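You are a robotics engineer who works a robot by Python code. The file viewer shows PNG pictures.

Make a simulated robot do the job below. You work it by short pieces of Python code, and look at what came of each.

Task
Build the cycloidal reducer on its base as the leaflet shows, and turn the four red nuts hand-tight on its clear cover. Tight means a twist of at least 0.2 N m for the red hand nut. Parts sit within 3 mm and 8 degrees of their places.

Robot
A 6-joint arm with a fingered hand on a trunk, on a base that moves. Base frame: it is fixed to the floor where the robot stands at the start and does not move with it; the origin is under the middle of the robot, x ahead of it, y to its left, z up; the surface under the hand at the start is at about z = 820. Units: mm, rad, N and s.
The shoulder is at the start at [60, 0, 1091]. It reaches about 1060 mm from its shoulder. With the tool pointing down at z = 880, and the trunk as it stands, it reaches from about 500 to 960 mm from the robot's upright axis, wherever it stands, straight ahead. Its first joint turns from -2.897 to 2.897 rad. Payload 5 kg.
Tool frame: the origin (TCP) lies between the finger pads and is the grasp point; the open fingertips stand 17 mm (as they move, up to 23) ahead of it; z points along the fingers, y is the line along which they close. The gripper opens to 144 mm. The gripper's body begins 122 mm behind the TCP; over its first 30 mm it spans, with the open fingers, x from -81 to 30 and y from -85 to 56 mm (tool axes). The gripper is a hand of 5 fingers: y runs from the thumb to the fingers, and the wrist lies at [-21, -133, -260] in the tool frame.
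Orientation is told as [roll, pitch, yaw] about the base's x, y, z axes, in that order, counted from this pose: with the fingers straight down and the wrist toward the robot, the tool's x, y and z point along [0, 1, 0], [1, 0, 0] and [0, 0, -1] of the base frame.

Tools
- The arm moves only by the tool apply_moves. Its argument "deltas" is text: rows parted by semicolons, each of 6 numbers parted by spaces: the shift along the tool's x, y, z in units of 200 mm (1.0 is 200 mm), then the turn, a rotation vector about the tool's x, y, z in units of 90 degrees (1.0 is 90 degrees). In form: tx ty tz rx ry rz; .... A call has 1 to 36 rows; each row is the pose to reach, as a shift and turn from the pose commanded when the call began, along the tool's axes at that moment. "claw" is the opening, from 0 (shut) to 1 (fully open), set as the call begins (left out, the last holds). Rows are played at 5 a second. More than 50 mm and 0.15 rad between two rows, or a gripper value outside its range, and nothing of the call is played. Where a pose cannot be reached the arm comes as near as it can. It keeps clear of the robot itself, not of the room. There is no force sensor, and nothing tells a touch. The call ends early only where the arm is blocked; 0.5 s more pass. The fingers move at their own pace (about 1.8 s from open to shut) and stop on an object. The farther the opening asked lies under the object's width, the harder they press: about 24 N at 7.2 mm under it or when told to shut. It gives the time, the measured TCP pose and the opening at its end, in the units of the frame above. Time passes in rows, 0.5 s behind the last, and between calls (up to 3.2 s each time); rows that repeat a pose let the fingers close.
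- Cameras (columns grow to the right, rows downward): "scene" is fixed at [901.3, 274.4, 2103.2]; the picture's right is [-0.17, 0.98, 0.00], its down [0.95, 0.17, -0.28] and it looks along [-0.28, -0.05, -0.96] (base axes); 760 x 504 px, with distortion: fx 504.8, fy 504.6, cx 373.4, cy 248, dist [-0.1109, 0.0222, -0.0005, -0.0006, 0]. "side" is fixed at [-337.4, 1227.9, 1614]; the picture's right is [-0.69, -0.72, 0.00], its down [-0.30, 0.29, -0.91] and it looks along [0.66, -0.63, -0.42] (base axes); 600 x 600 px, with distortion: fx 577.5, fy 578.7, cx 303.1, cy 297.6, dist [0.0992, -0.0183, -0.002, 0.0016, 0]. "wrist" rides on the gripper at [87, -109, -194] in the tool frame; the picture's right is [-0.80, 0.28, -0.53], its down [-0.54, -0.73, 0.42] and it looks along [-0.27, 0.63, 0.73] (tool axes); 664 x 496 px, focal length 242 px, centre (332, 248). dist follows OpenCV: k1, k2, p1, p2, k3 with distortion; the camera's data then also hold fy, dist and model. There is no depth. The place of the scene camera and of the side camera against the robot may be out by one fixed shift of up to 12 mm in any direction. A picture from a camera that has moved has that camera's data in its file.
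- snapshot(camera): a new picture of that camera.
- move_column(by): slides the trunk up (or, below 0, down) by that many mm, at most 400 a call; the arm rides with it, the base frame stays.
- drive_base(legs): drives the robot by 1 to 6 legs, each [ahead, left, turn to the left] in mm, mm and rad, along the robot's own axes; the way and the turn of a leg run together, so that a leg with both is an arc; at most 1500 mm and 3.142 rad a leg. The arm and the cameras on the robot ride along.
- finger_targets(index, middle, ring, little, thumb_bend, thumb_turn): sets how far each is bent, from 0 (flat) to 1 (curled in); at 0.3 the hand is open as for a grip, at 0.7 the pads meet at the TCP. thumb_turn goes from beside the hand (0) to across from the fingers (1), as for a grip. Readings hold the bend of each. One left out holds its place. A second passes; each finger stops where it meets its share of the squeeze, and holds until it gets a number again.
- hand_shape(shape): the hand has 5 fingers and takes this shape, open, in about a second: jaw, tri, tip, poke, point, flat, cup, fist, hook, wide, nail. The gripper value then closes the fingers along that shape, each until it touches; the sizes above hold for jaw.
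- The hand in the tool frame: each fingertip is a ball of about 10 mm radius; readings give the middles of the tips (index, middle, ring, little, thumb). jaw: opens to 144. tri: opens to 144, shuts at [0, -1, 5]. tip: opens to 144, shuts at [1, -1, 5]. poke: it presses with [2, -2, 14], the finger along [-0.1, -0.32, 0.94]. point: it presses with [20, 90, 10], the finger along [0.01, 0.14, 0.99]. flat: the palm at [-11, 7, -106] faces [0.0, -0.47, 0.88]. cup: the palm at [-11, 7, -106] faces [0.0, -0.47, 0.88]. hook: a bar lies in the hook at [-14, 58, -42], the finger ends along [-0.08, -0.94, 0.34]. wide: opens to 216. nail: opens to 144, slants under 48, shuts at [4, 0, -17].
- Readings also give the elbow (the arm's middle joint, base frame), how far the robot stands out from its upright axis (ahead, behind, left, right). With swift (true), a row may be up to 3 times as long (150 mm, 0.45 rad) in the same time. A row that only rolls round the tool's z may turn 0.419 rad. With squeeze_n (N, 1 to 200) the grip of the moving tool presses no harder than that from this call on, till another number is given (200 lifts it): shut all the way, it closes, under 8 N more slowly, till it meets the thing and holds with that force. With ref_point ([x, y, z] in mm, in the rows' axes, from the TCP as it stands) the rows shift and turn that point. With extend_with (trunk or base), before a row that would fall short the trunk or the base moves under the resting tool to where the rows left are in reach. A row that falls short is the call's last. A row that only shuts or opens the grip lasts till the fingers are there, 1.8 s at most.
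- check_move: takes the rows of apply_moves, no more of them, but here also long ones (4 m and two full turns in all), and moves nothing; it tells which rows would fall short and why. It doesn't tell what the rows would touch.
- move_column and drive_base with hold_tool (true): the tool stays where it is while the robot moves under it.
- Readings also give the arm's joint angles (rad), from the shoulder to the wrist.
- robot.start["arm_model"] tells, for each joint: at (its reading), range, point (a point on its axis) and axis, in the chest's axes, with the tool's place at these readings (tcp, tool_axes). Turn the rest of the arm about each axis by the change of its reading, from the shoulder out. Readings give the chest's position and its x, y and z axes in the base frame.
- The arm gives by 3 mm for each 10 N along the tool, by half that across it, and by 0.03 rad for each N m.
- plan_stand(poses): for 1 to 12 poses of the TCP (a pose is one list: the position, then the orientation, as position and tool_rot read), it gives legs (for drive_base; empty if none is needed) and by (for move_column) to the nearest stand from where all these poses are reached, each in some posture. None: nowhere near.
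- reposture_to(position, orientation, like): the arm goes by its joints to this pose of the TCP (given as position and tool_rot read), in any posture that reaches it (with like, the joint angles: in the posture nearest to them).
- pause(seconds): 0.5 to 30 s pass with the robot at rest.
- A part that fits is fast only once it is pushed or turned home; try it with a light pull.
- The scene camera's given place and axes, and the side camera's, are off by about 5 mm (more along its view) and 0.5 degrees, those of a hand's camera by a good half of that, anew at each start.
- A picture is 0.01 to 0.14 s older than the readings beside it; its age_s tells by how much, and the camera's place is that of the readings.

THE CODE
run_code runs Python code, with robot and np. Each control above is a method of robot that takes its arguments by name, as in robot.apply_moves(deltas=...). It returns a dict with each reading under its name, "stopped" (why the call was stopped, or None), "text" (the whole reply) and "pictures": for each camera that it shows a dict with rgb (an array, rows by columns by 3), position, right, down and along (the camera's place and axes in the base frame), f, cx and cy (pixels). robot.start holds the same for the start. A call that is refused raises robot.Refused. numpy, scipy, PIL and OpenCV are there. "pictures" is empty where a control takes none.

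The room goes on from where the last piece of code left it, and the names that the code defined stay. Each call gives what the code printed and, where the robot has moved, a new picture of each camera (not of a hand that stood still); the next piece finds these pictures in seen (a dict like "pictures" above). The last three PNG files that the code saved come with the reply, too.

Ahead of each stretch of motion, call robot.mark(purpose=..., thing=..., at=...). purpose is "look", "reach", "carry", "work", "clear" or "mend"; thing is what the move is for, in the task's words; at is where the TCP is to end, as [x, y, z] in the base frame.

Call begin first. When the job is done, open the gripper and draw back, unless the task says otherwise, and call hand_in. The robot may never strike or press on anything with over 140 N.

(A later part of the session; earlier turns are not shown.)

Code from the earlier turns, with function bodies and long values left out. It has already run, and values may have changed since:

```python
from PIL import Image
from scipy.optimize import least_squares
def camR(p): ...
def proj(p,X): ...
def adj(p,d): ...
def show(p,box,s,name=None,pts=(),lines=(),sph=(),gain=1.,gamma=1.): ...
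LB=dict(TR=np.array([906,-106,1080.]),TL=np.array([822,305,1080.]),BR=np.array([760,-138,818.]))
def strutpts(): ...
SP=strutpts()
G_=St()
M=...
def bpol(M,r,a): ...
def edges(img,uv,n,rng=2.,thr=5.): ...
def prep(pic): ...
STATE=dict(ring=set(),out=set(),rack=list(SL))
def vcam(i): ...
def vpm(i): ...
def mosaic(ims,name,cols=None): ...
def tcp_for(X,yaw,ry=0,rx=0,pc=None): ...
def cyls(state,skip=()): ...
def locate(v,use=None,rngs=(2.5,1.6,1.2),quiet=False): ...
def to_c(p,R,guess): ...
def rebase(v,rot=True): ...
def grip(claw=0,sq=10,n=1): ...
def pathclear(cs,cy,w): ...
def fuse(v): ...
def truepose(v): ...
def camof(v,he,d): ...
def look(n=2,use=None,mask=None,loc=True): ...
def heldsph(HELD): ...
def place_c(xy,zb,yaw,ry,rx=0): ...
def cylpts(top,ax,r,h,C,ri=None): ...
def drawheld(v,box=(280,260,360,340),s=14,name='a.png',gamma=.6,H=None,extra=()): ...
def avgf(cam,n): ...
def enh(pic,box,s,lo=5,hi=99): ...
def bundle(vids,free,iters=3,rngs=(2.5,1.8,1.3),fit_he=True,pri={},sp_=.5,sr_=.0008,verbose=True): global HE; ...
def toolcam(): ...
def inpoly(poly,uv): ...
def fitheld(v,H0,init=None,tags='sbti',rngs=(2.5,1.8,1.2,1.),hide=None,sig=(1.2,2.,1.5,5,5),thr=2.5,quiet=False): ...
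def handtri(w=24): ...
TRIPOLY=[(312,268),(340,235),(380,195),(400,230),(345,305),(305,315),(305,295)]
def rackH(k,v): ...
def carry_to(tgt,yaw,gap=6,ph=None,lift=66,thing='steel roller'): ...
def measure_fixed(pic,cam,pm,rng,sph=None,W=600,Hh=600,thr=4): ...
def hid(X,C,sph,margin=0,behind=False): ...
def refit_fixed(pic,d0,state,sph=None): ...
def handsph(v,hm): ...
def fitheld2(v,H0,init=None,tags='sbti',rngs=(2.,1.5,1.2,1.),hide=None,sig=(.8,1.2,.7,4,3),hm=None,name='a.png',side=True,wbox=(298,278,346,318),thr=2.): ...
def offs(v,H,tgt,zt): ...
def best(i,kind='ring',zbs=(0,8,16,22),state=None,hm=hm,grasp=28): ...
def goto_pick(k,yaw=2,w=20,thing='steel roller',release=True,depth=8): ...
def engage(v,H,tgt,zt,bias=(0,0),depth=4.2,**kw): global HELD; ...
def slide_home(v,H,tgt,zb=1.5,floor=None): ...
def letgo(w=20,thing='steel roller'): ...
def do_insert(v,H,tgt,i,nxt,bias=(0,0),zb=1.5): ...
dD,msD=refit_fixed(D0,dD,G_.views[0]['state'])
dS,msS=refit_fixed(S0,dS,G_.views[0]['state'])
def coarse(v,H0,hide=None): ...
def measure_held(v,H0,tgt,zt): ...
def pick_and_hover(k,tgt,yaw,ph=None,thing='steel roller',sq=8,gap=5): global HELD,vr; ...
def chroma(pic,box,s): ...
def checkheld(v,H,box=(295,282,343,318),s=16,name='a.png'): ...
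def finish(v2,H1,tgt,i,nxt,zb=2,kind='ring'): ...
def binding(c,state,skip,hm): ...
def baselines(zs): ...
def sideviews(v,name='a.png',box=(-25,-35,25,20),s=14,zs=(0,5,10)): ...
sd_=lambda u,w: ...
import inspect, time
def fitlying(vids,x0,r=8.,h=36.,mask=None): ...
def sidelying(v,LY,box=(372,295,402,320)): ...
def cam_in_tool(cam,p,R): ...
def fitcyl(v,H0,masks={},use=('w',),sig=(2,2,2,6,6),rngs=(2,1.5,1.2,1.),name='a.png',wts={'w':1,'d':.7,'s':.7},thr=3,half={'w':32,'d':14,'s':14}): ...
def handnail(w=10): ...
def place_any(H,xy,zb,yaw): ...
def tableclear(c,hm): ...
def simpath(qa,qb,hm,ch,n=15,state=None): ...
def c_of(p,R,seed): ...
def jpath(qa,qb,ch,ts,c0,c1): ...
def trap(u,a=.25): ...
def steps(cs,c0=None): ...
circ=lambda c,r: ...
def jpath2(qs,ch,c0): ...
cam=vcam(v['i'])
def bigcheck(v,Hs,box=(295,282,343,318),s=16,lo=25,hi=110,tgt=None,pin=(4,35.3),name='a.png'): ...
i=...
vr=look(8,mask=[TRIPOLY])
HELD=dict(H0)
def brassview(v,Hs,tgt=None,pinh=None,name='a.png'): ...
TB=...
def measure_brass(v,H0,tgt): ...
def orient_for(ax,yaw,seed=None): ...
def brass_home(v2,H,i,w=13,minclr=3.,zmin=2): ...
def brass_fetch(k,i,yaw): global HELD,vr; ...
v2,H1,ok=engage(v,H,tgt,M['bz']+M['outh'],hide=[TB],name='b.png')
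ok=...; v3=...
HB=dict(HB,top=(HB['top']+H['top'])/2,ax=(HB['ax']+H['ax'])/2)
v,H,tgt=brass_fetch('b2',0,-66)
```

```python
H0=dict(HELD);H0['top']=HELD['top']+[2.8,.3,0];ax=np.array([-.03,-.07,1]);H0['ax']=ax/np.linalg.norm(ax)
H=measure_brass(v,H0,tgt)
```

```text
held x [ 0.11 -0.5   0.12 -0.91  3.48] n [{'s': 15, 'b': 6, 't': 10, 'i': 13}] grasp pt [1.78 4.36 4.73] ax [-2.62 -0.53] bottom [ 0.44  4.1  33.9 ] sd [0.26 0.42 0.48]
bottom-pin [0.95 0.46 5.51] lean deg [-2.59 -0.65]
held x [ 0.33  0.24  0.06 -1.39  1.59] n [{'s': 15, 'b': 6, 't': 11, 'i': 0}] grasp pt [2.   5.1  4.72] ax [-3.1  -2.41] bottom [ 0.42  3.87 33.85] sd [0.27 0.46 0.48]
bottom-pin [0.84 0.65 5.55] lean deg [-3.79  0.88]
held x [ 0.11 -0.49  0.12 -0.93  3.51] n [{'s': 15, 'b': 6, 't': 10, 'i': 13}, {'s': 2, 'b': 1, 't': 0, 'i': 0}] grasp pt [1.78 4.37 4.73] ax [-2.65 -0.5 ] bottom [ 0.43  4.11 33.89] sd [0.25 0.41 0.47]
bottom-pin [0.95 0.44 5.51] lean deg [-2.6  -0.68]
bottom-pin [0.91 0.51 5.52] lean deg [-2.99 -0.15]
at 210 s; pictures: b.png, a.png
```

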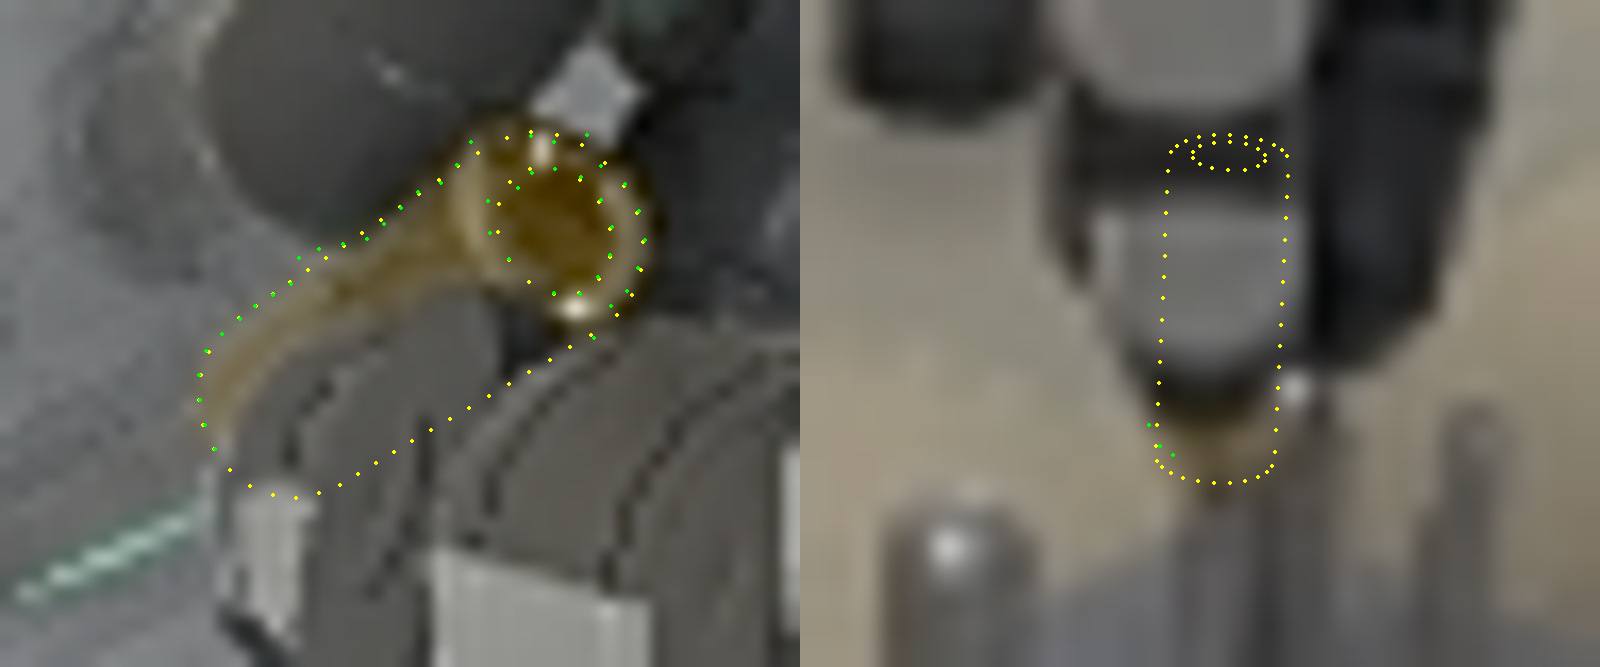

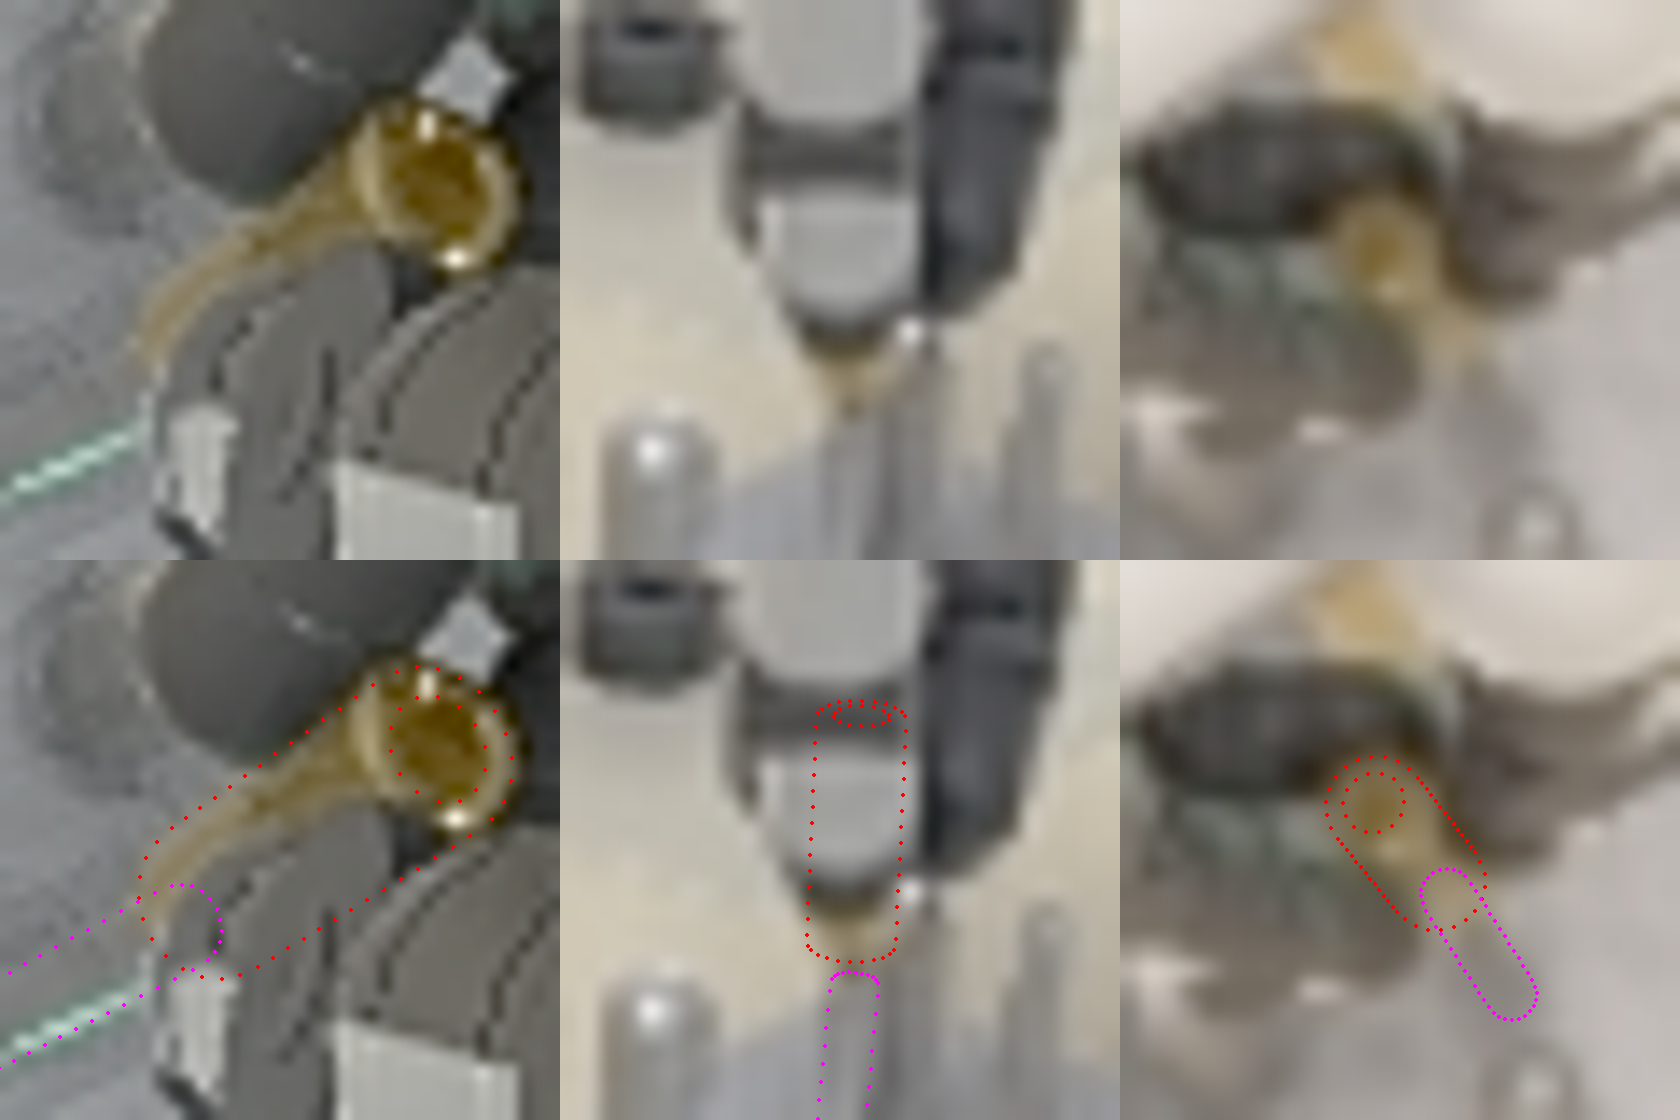

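```python
v2,H1,ok=engage(v,H,tgt,M['bz']+M['outh'],bias=(.2,.2),hide=[TB],name='b.png');print(ok)
if ok:
    v3,ok=brass_home(v2,H,0,minclr=8,zmin=16)
else: brassview(v2,[H1,H],tgt)
```

```text
true-cmd [-0.56  0.89  0.61  0.09 -0.   -0.06]
bottom-pin [0.91 0.51 5.52] lean deg [-2.99 -0.15]
t 211.2 v 74 cmd [535.95 -81.28 899.8  -66.     0.     0.  ] err [ 0.95 -1.22 -1.1 ] [-0.2   0.04 -0.23] w 0.1 stop None q [-0.058, 0.328, 0.0, 1.566, -1.049, 1.297, 1.126] chest [-148.7, 0.5, 931.6]
locate n 254 med 0.16 dp [-0.08  0.23  0.44] [0.02 0.   0.06]
held x [-0.02  0.03 -0.1  -2.54 -1.43] n [{'s': 14, 'b': 4, 't': 11, 'i': 13}] grasp pt [1.83 4.64 4.62] ax [-5.32 -2.57] bottom [-0.88  3.33 33.67] sd [0.47 0.8  1.11]
bottom-pin [-1.04  0.33 -3.97] lean deg [-5.94  0.1 ]
finger change 1.5 hand dz 0.01 top shift px [-0.14 -0.34]
True
true-cmd [ 0.69  0.46  0.01 -0.15 -0.08 -0.08]
zb 16 [534.39 -81.17 877.9  -66.     2.79  -1.15] [('ringS2', 8.3, 0), ('xctr', 11.1, 13), ('ringS1', 11.7, 0)]
t 212.6 v 75 cmd [534.39 -81.17 877.9  -66.     2.79  -1.15] err [-0.49  0.17  0.2 ] [-0.15  0.04 -0.24] w 0.2 stop None q [-0.058, 0.305, 0.0, 1.662, -1.061, 1.182, 1.262] chest [-148.8, 0.6, 931.6]
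locate n 239 med 0.16 dp [ 0.04 -0.53  0.68] [ 0.01 -0.    0.05]
true-cmd [0.05 0.02 0.71]
held x [-0.32  0.22 -0.14 -0.81 -1.94] n [{'s': 14, 'b': 5, 't': 11, 'i': 14}] grasp pt [1.53 4.83 4.58] ax [-3.6  -3.08] bottom [-0.3   3.27 33.68] sd [0.44 0.7  1.08]
bottom-pin [-0.95  0.31 16.87] lean deg [-1.53  1.27]
true-cmd [ 0.05  0.02  0.71 -0.18 -0.07 -0.16]
t 214.1 v 76 cmd [534.44 -81.15 878.61 -66.     2.79  -1.15] err [-0.34  0.05 -0.61] [-0.19  0.15 -0.18] w 13.8 stop None q [-0.058, 0.305, 0.0, 1.662, -1.061, 1.183, 1.26] chest [-148.7, 0.5, 931.6]
[[12.2, 16.1, 6.2], [-13.5, 16.5, 5.7], [-34.6, -10.4, -80.1], [-52.0, -11.6, -91.1], [-0.5, -17.8, 4.5]]
locate n 237 med 0.16 dp [ 0.19 -0.39  0.65] [ 0.01 -0.01  0.03]
at 214 s; pictures: scene, wrist, side, b.png, a.png
```

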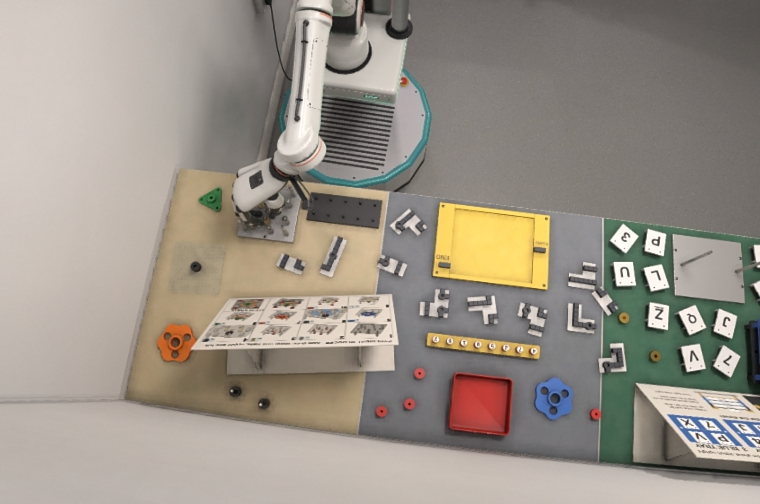

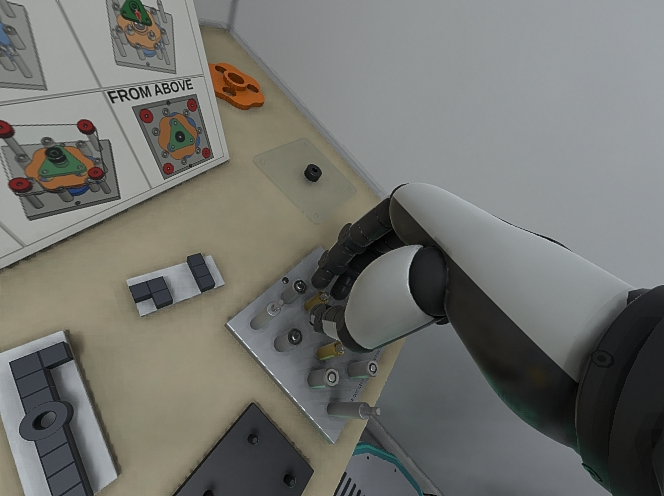

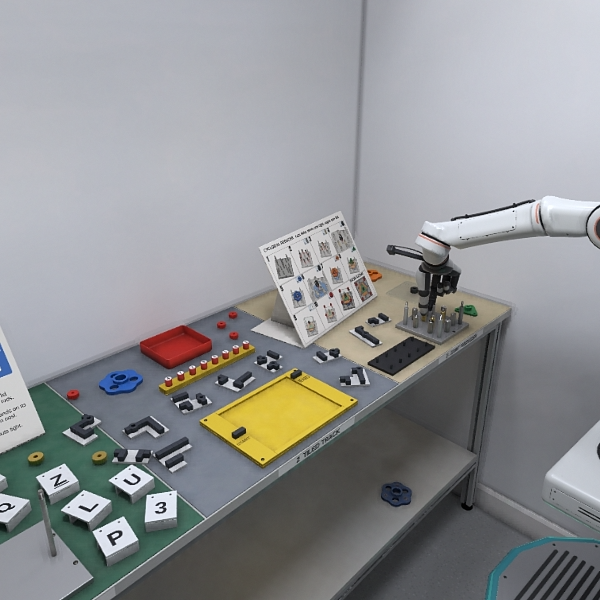

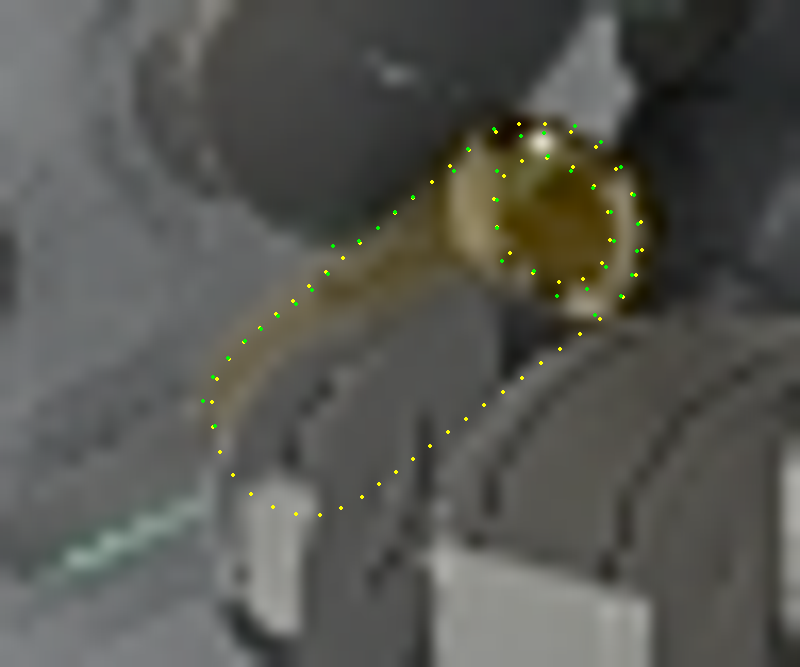

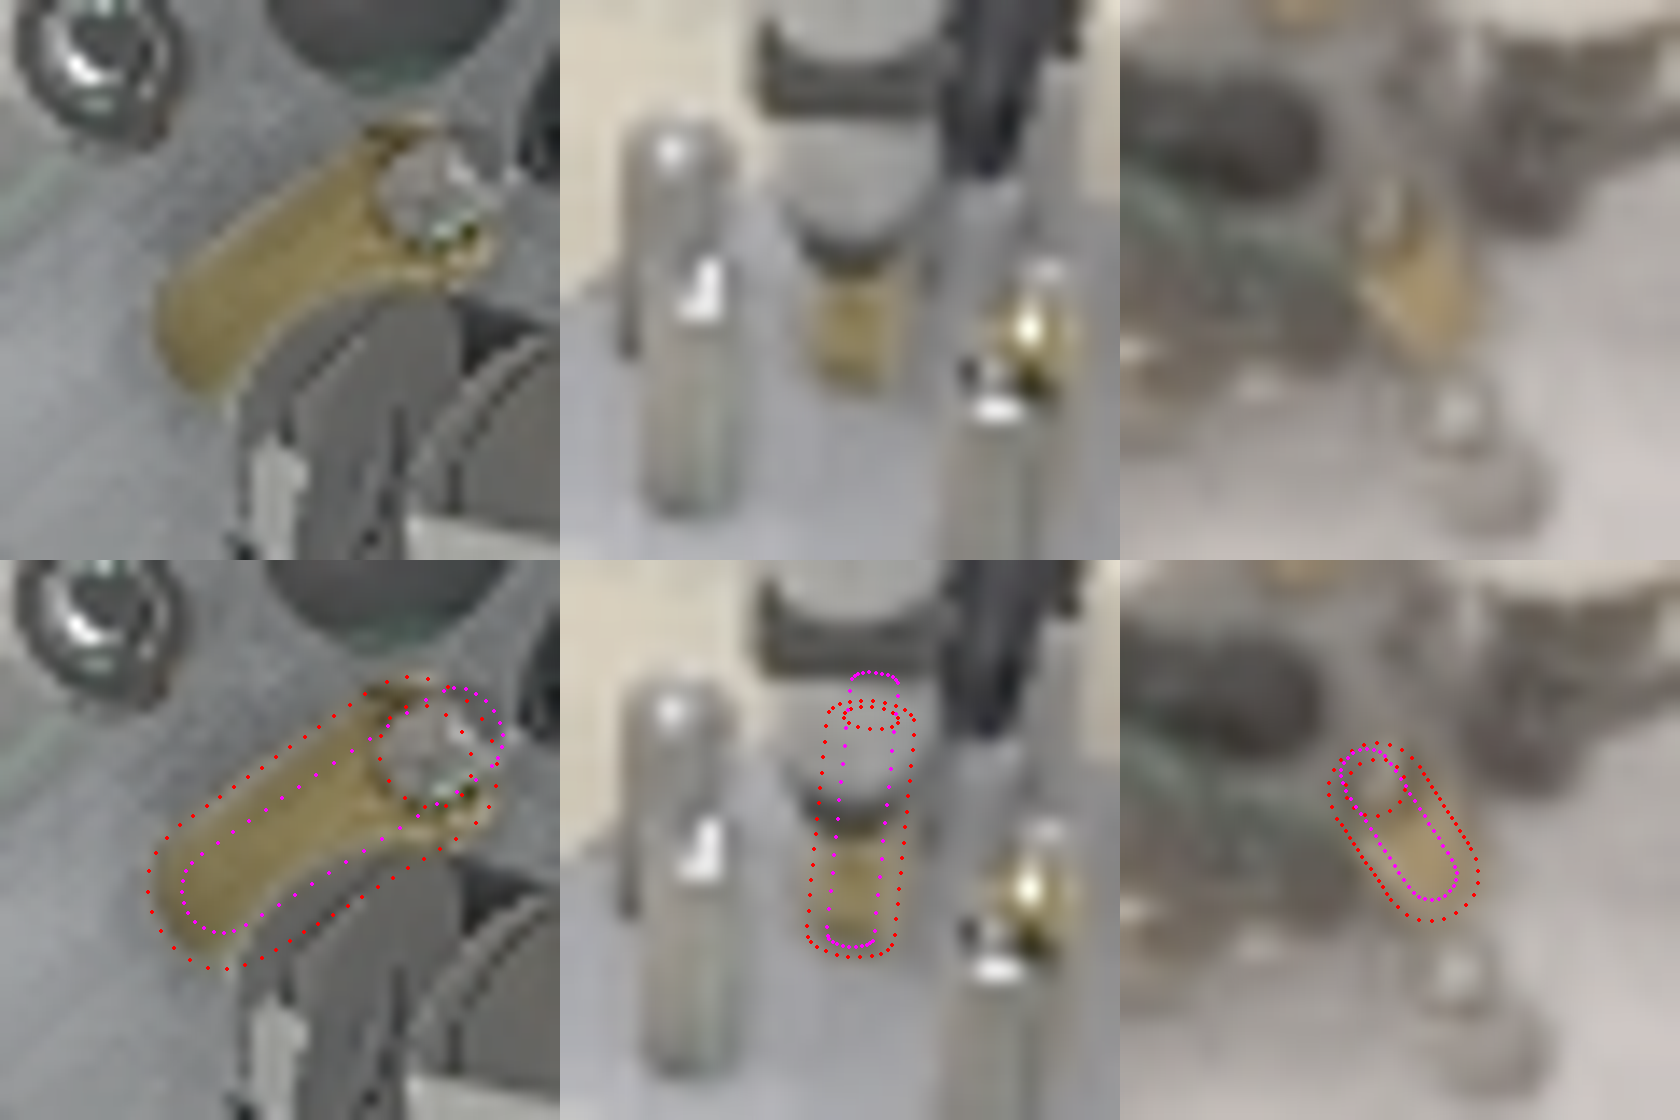

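```python
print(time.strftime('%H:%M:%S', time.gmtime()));rebase(v3,rot=False)
print(LB)
def rectify(pic,u0,u1,v0,v1,s=4):
    U=LB['TR']-LB['TL'];V=LB['BL']-LB['TL'];W=int(np.linalg.norm(U)*(u1-u0)*s);Hh=int(np.linalg.norm(V)*(v1-v0)*s)
    uu,vv=np.meshgrid(np.linspace(u0,u1,W),np.linspace(v0,v1,Hh));X=LB['TL']+uu[...,None]*U+vv[...,None]*V
    uv=proj(pic,X.reshape(-1,3)).reshape(Hh,W,2).astype(np.float32)
    import cv2
    return Image.fromarray(cv2.remap(pic['rgb'],uv[...,0],uv[...,1],cv2.INTER_CUBIC))
# which views see step 4 and 6 largest
def scale_at(i,u,v_):
    V=G_.views[i]
    if 'dp' not in V: return 0
    cam=vcam(i);X=LB['TL']+u*(LB['TR']-LB['TL'])+v_*(LB['BL']-LB['TL']);c=(X-cam['position'])@camR(cam).T
    if c[2]<10: return 0
    uv=proj(cam,np.array([X,X+(LB['TR']-LB['TL'])*.01,X+(LB['BL']-LB['TL'])*.01]))
    if not(30<uv[0,0]<630 and 30<uv[0,1]<465) or (uv[0,0]>330 and uv[0,1]>175): return 0
    a,b=uv[1]-uv[0],uv[2]-uv[0];return abs(a[0]*b[1]-a[1]*b[0])
ims=[]
for (u0,u1,v0,v1) in((.74,1.0,.05,.4),(.24,.51,.36,.69),(.74,1.,.66,1.)):
    sc=[scale_at(i,(u0+u1)/2,(v0+v1)/2) for i in range(len(G_.views))];i=int(np.argmax(sc));print(i,sc[i]);ims.append(rectify(vcam(i),u0,u1,v0,v1,5))
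mosaic(ims,'a.png')
cam=adj(avgf('scene',16) if False else look(24,loc=False)['s'],dS);SC=cam
show(cam,(222,378,278,416),22,'b.png',gamma=.6)
i=68;cam=vcam(i);c0=proj(cam,np.r_[M['bx'],M['by'],M['bz']+30]).round().astype(int)
ims=[]
for i in(68,49+0,56):
    if 'dp' not in G_.views[i]: continue
    cam=vcam(i);c0=proj(cam,np.r_[M['bx'],M['by'],M['bz']+30]).round().astype(int);ims.append(show(cam,(c0[0]-25,c0[1]-25,c0[0]+25,c0[1]+25),11,gamma=.8))
mosaic(ims,'c.png')
```

```text
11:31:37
true-cmd [ 0.21  0.04 -0.15 -0.17 -0.15 -0.15]
{'TR': array([ 906., -106., 1080.]), 'TL': array([ 822.,  305., 1080.]), 'BR': array([ 760., -138.,  818.])}
Traceback (most recent call last):
  File "code110", line 20, in <module>
    sc=[scale_at(i,(u0+u1)/2,(v0+v1)/2) for i in range(len(G_.views))];i=int(np.argmax(sc));print(i,sc[i]);ims.append(rectify(vcam(i),u0,u1,v0,v1,5))
        ~~~~~~~~^^^^^^^^^^^^^^^^^^^^^^^
  File "code110", line 13, in scale_at
    cam=vcam(i);X=LB['TL']+u*(LB['TR']-LB['TL'])+v_*(LB['BL']-LB['TL']);c=(X-cam['position'])@camR(cam).T
                                                     ~~^^^^^^
KeyError: 'BL'
at 214 s; pictures: none, as the robot has not moved
```

```python
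LB['BL']=LB['TL']+LB['BR']-LB['TR']
ims=[]
for (u0,u1,v0,v1) in((.74,1.0,.05,.4),(.24,.51,.36,.69),(.74,1.,.66,1.)):
    sc=[scale_at(i,(u0+u1)/2,(v0+v1)/2) for i in range(len(G_.views))];i=int(np.argmax(sc));print(i,sc[i]);ims.append(rectify(vcam(i),u0,u1,v0,v1,5))
mosaic(ims,'a.png')
vs=look(24,loc=False);SC=adj(vs['s'],dS)
show(SC,(222,378,278,416),22,'b.png',gamma=.6)
ims=[]
for i in(68,57,75):
    if 'dp' not in G_.views[i]: continue
    cam=vcam(i);c0=proj(cam,np.r_[M['bx'],M['by'],M['bz']+30]).round().astype(int);ims.append(show(cam,(c0[0]-25,c0[1]-25,c0[0]+25,c0[1]+25),11,gamma=.8))
mosaic(ims,'c.png')
```

```text
44 20.551397513189862
39 27.328560488177935
70 11.878338314006127
at 214 s; pictures: a.png, b.png, c.png
```

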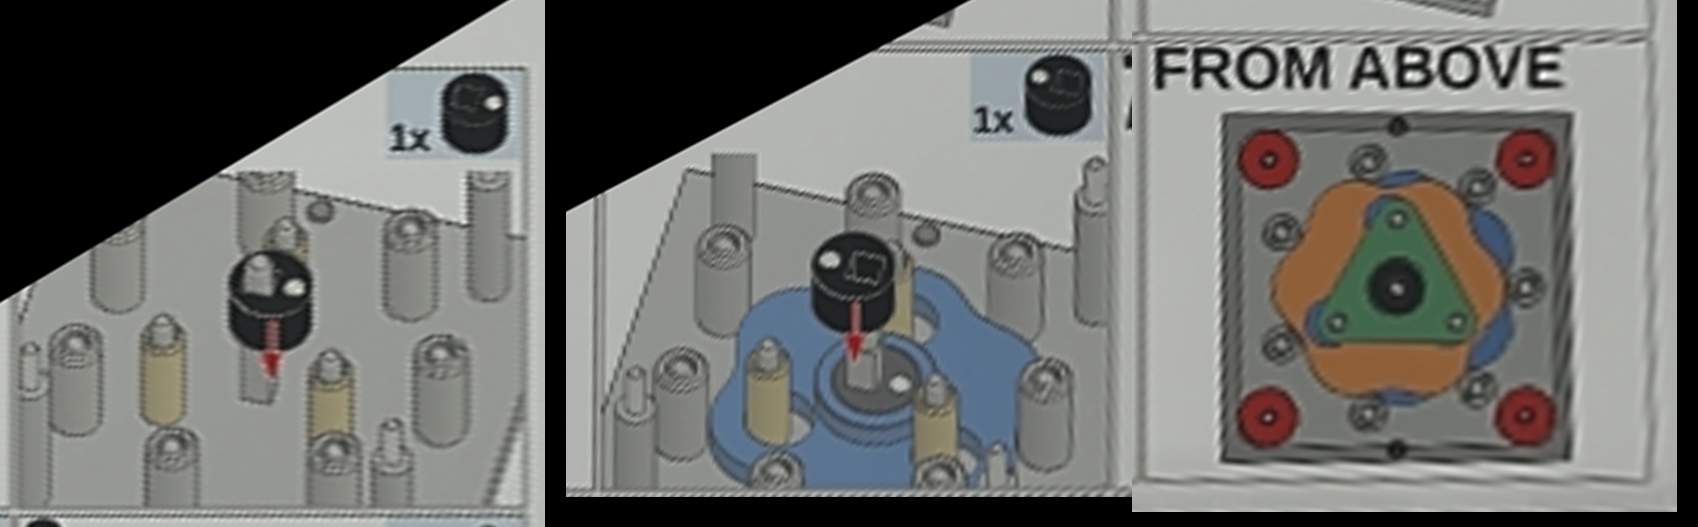

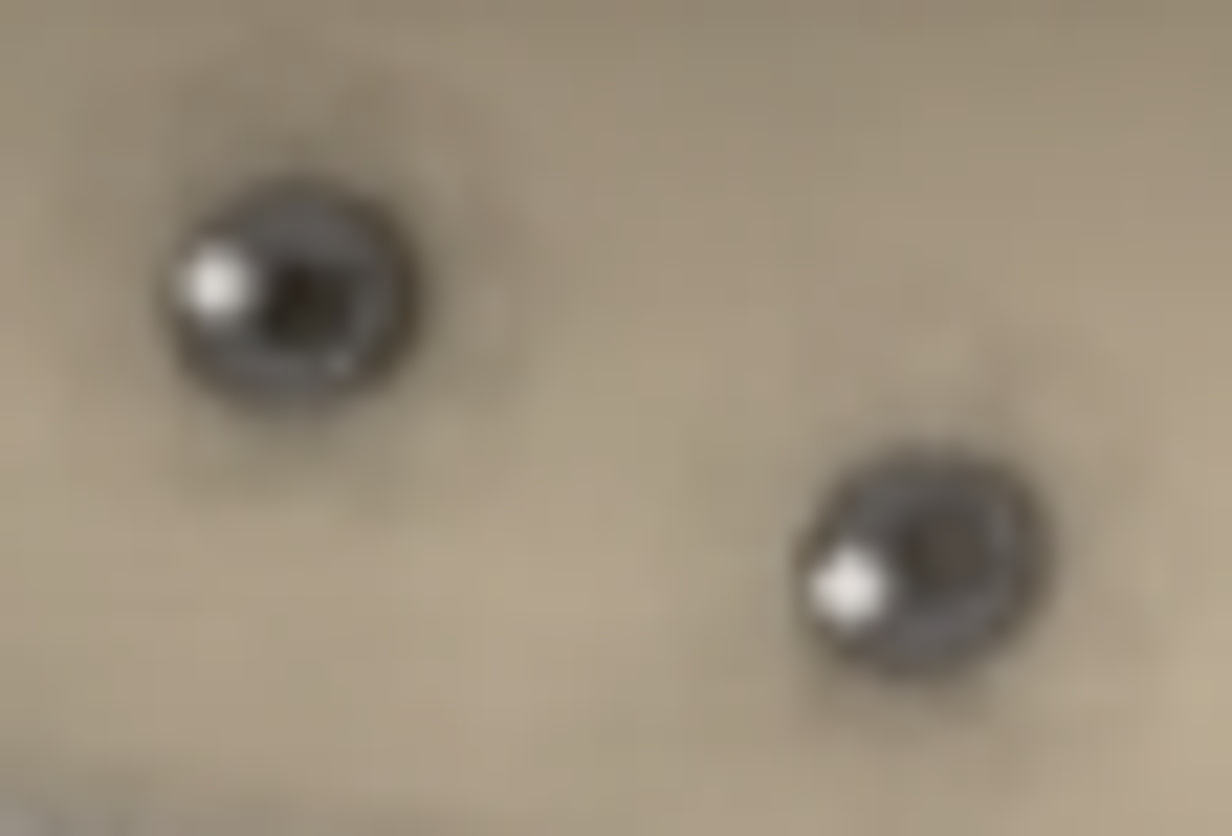

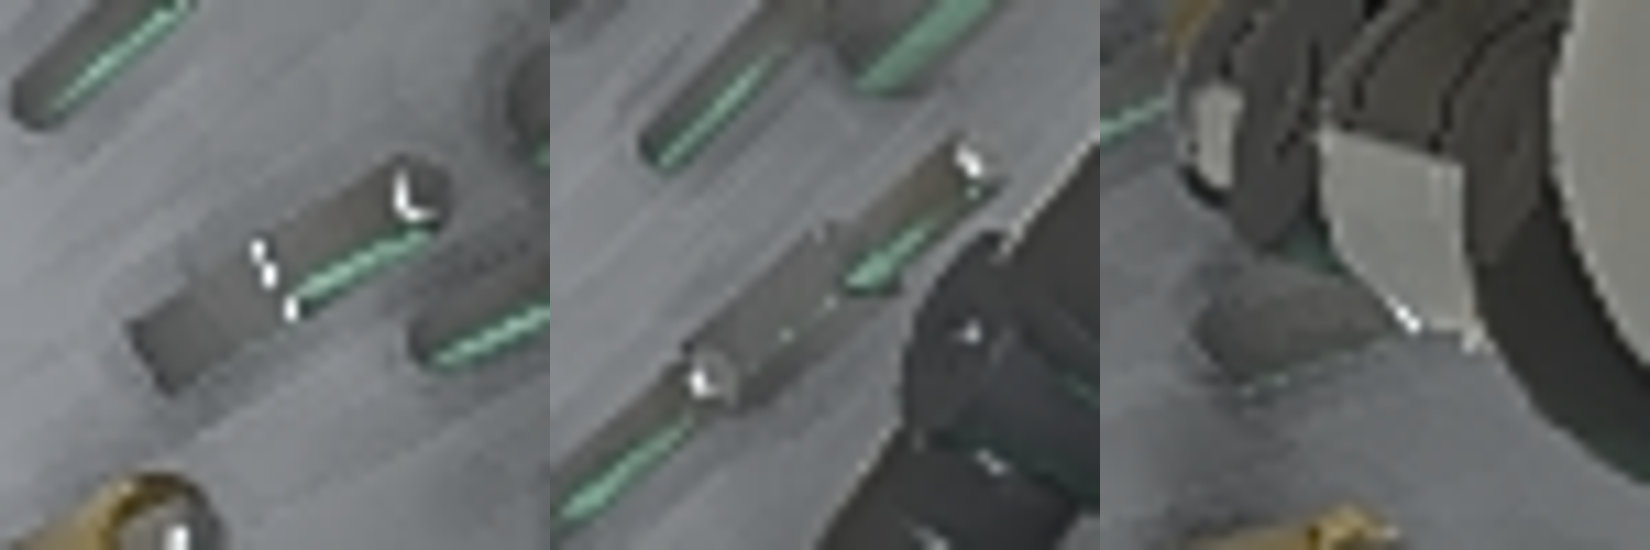

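```python
print(SP.min(0),SP.max(0),len(SP))
edgesL=[[LB['TL'],LB['TR']],[LB['TR'],LB['BR']],[LB['BR'],LB['BL']],[LB['BL'],LB['TL']]]
wall=[np.array([[1062-(y+342)*.0495,y,818] for y in np.linspace(-345,900,30)]),np.array([[x,-378+(x-428)*.0505,818] for x in np.linspace(428,1062,20)])]
show(SC,(110,280,420,440),5,'a.png',lines=[np.linspace(a,b,10) for a,b in edgesL]+wall,pts=SP[::3],gamma=.8)
ims=[]
for i in (57,62):
    if 'dp' in G_.views[i]: ims.append(show(vcam(i),(0,0,664,330),2.2,lines=[np.linspace(a,b,10) for a,b in edgesL]+wall))
mosaic(ims,'b.png',1)
```

```text
[794.52 -35.26 818.  ] [ 915.04  228.2  1001.4 ] 40
at 214 s; pictures: a.png, b.png
```

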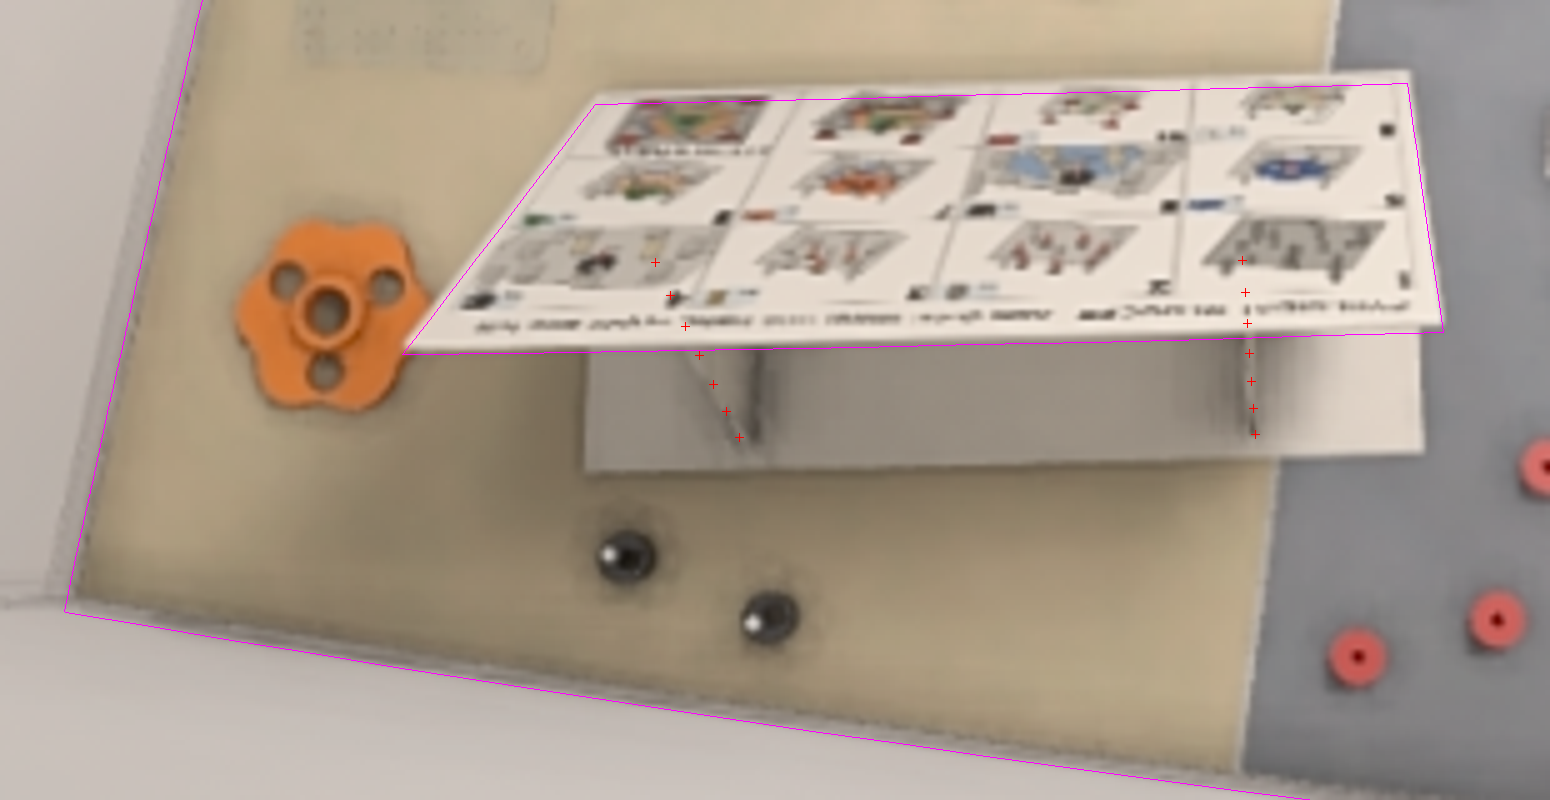

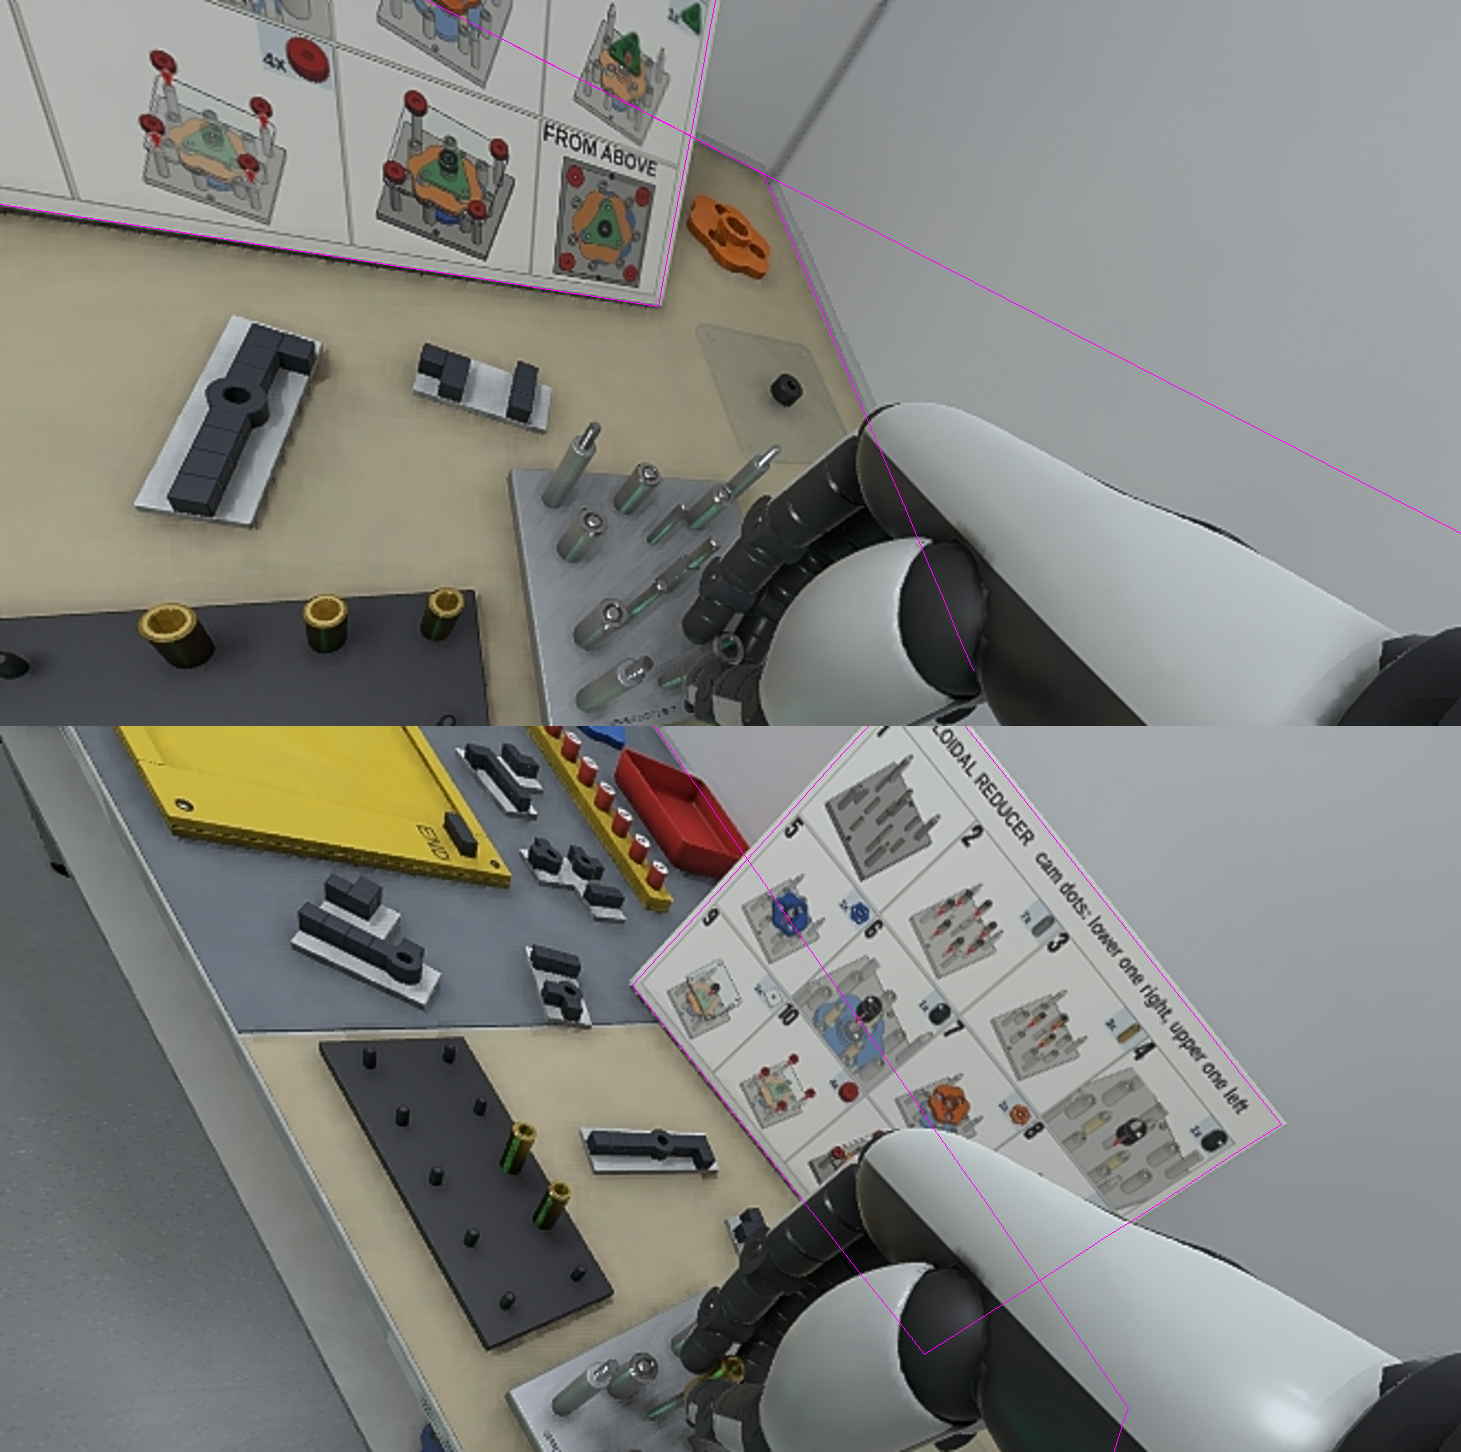

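```python
def Lcorners(x):
    az=np.radians(x[2]);ey=np.array([-np.sin(az),np.cos(az),0]);ex=np.array([np.cos(az),np.sin(az),0]);up=ex*np.sin(np.radians(x[3]))+np.array([0,0,1.])*np.cos(np.radians(x[3]))
    BR=np.array([x[0],x[1],x[6]]);return dict(BR=BR,BL=BR+ey*x[4],TR=BR+up*x[5],TL=BR+ey*x[4]+up*x[5])
x=np.array([759,-139,11.55,29.7,421,308,818.])
vids=[i for i in (49,53,57,60,62,64,66,70,76) if 'dp' in G_.views[i]]
HP=np.array([(300,420),(300,235),(385,185),(400,172),(470,195),(664,280),(664,496),(300,496)])
for rng in (5,4,3,2):
    O=[];C=Lcorners(x)
    for i in vids:
        cam=vcam(i)
        for a,b in(('TL','TR'),('TR','BR'),('BL','TL'),('BR','BL')):
            tt=np.linspace(.03,.97,25)[:,None];X=C[a]*(1-tt)+C[b]*tt;ok=((X-cam['position'])@camR(cam)[2])>30
            uv=proj(cam,X);t_=proj(cam,X+(C[b]-C[a])*.002)-uv;t_/=np.linalg.norm(t_,axis=1,keepdims=True);n=np.c_[-t_[:,1],t_[:,0]]
            ok&=(uv[:,0]>8)&(uv[:,0]<655)&(uv[:,1]>8)&(uv[:,1]<488)&~inpoly(HP,uv)
            if ok.sum()<3: continue
            e,g,good=edges(prep(G_.views[i]['w']),uv[ok],n[ok],rng,8);O.append((cam,a,b,tt[ok][good],e[good],n[ok][good]))
    def f(x):
        C=Lcorners(x);return np.concatenate([((proj(c,C[a]*(1-tt)+C[b]*tt)-e)*n).sum(1) for c,a,b,tt,e,n in O if len(tt)]+[[(x[6]-818)/3]])
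    s=least_squares(f,x,loss='cauchy',f_scale=.5);x=s.x;print(x,np.median(np.abs(s.fun)))
LB=Lcorners(x);print(LB)
SP=strutpts()
edgesL=[[LB['TL'],LB['TR']],[LB['TR'],LB['BR']],[LB['BR'],LB['BL']],[LB['BL'],LB['TL']]]
SD=adj(vs['d'],dD)
a=show(SD,(200,195,400,365),4,lines=[np.linspace(a,b,10) for a,b in edgesL]+wall,pts=SP[::2],gamma=.8)
b=show(SC,(180,280,420,400),3.3,lines=[np.linspace(a,b,10) for a,b in edgesL]+wall,pts=SP[::3],gamma=.8)
mosaic([a,b],'a.png')
show(vcam(53),(270,90,380,210),7,'b.png',lines=[np.linspace(a,b,10) for a,b in edgesL],pts=SP[20::2],gamma=.8)
```

```text
[ 754.97 -137.91   11.79   30.12  419.45  300.2   822.83] 0.12109550698523683
[ 755.02 -137.93   11.8    30.1   419.44  300.14  822.83] 0.11512135308774682
[ 755.02 -137.93   11.8    30.1   419.43  300.13  822.84] 0.11478824456347314
[ 755.02 -137.93   11.8    30.1   419.43  300.13  822.84] 0.11493917987878219
{'BR': array([ 755.02, -137.93,  822.84]), 'BL': array([669.24, 272.64, 822.84]), 'TR': array([ 902.38, -107.14, 1082.49]), 'TL': array([ 816.6 ,  303.43, 1082.49])}
at 214 s; pictures: a.png, b.png
```

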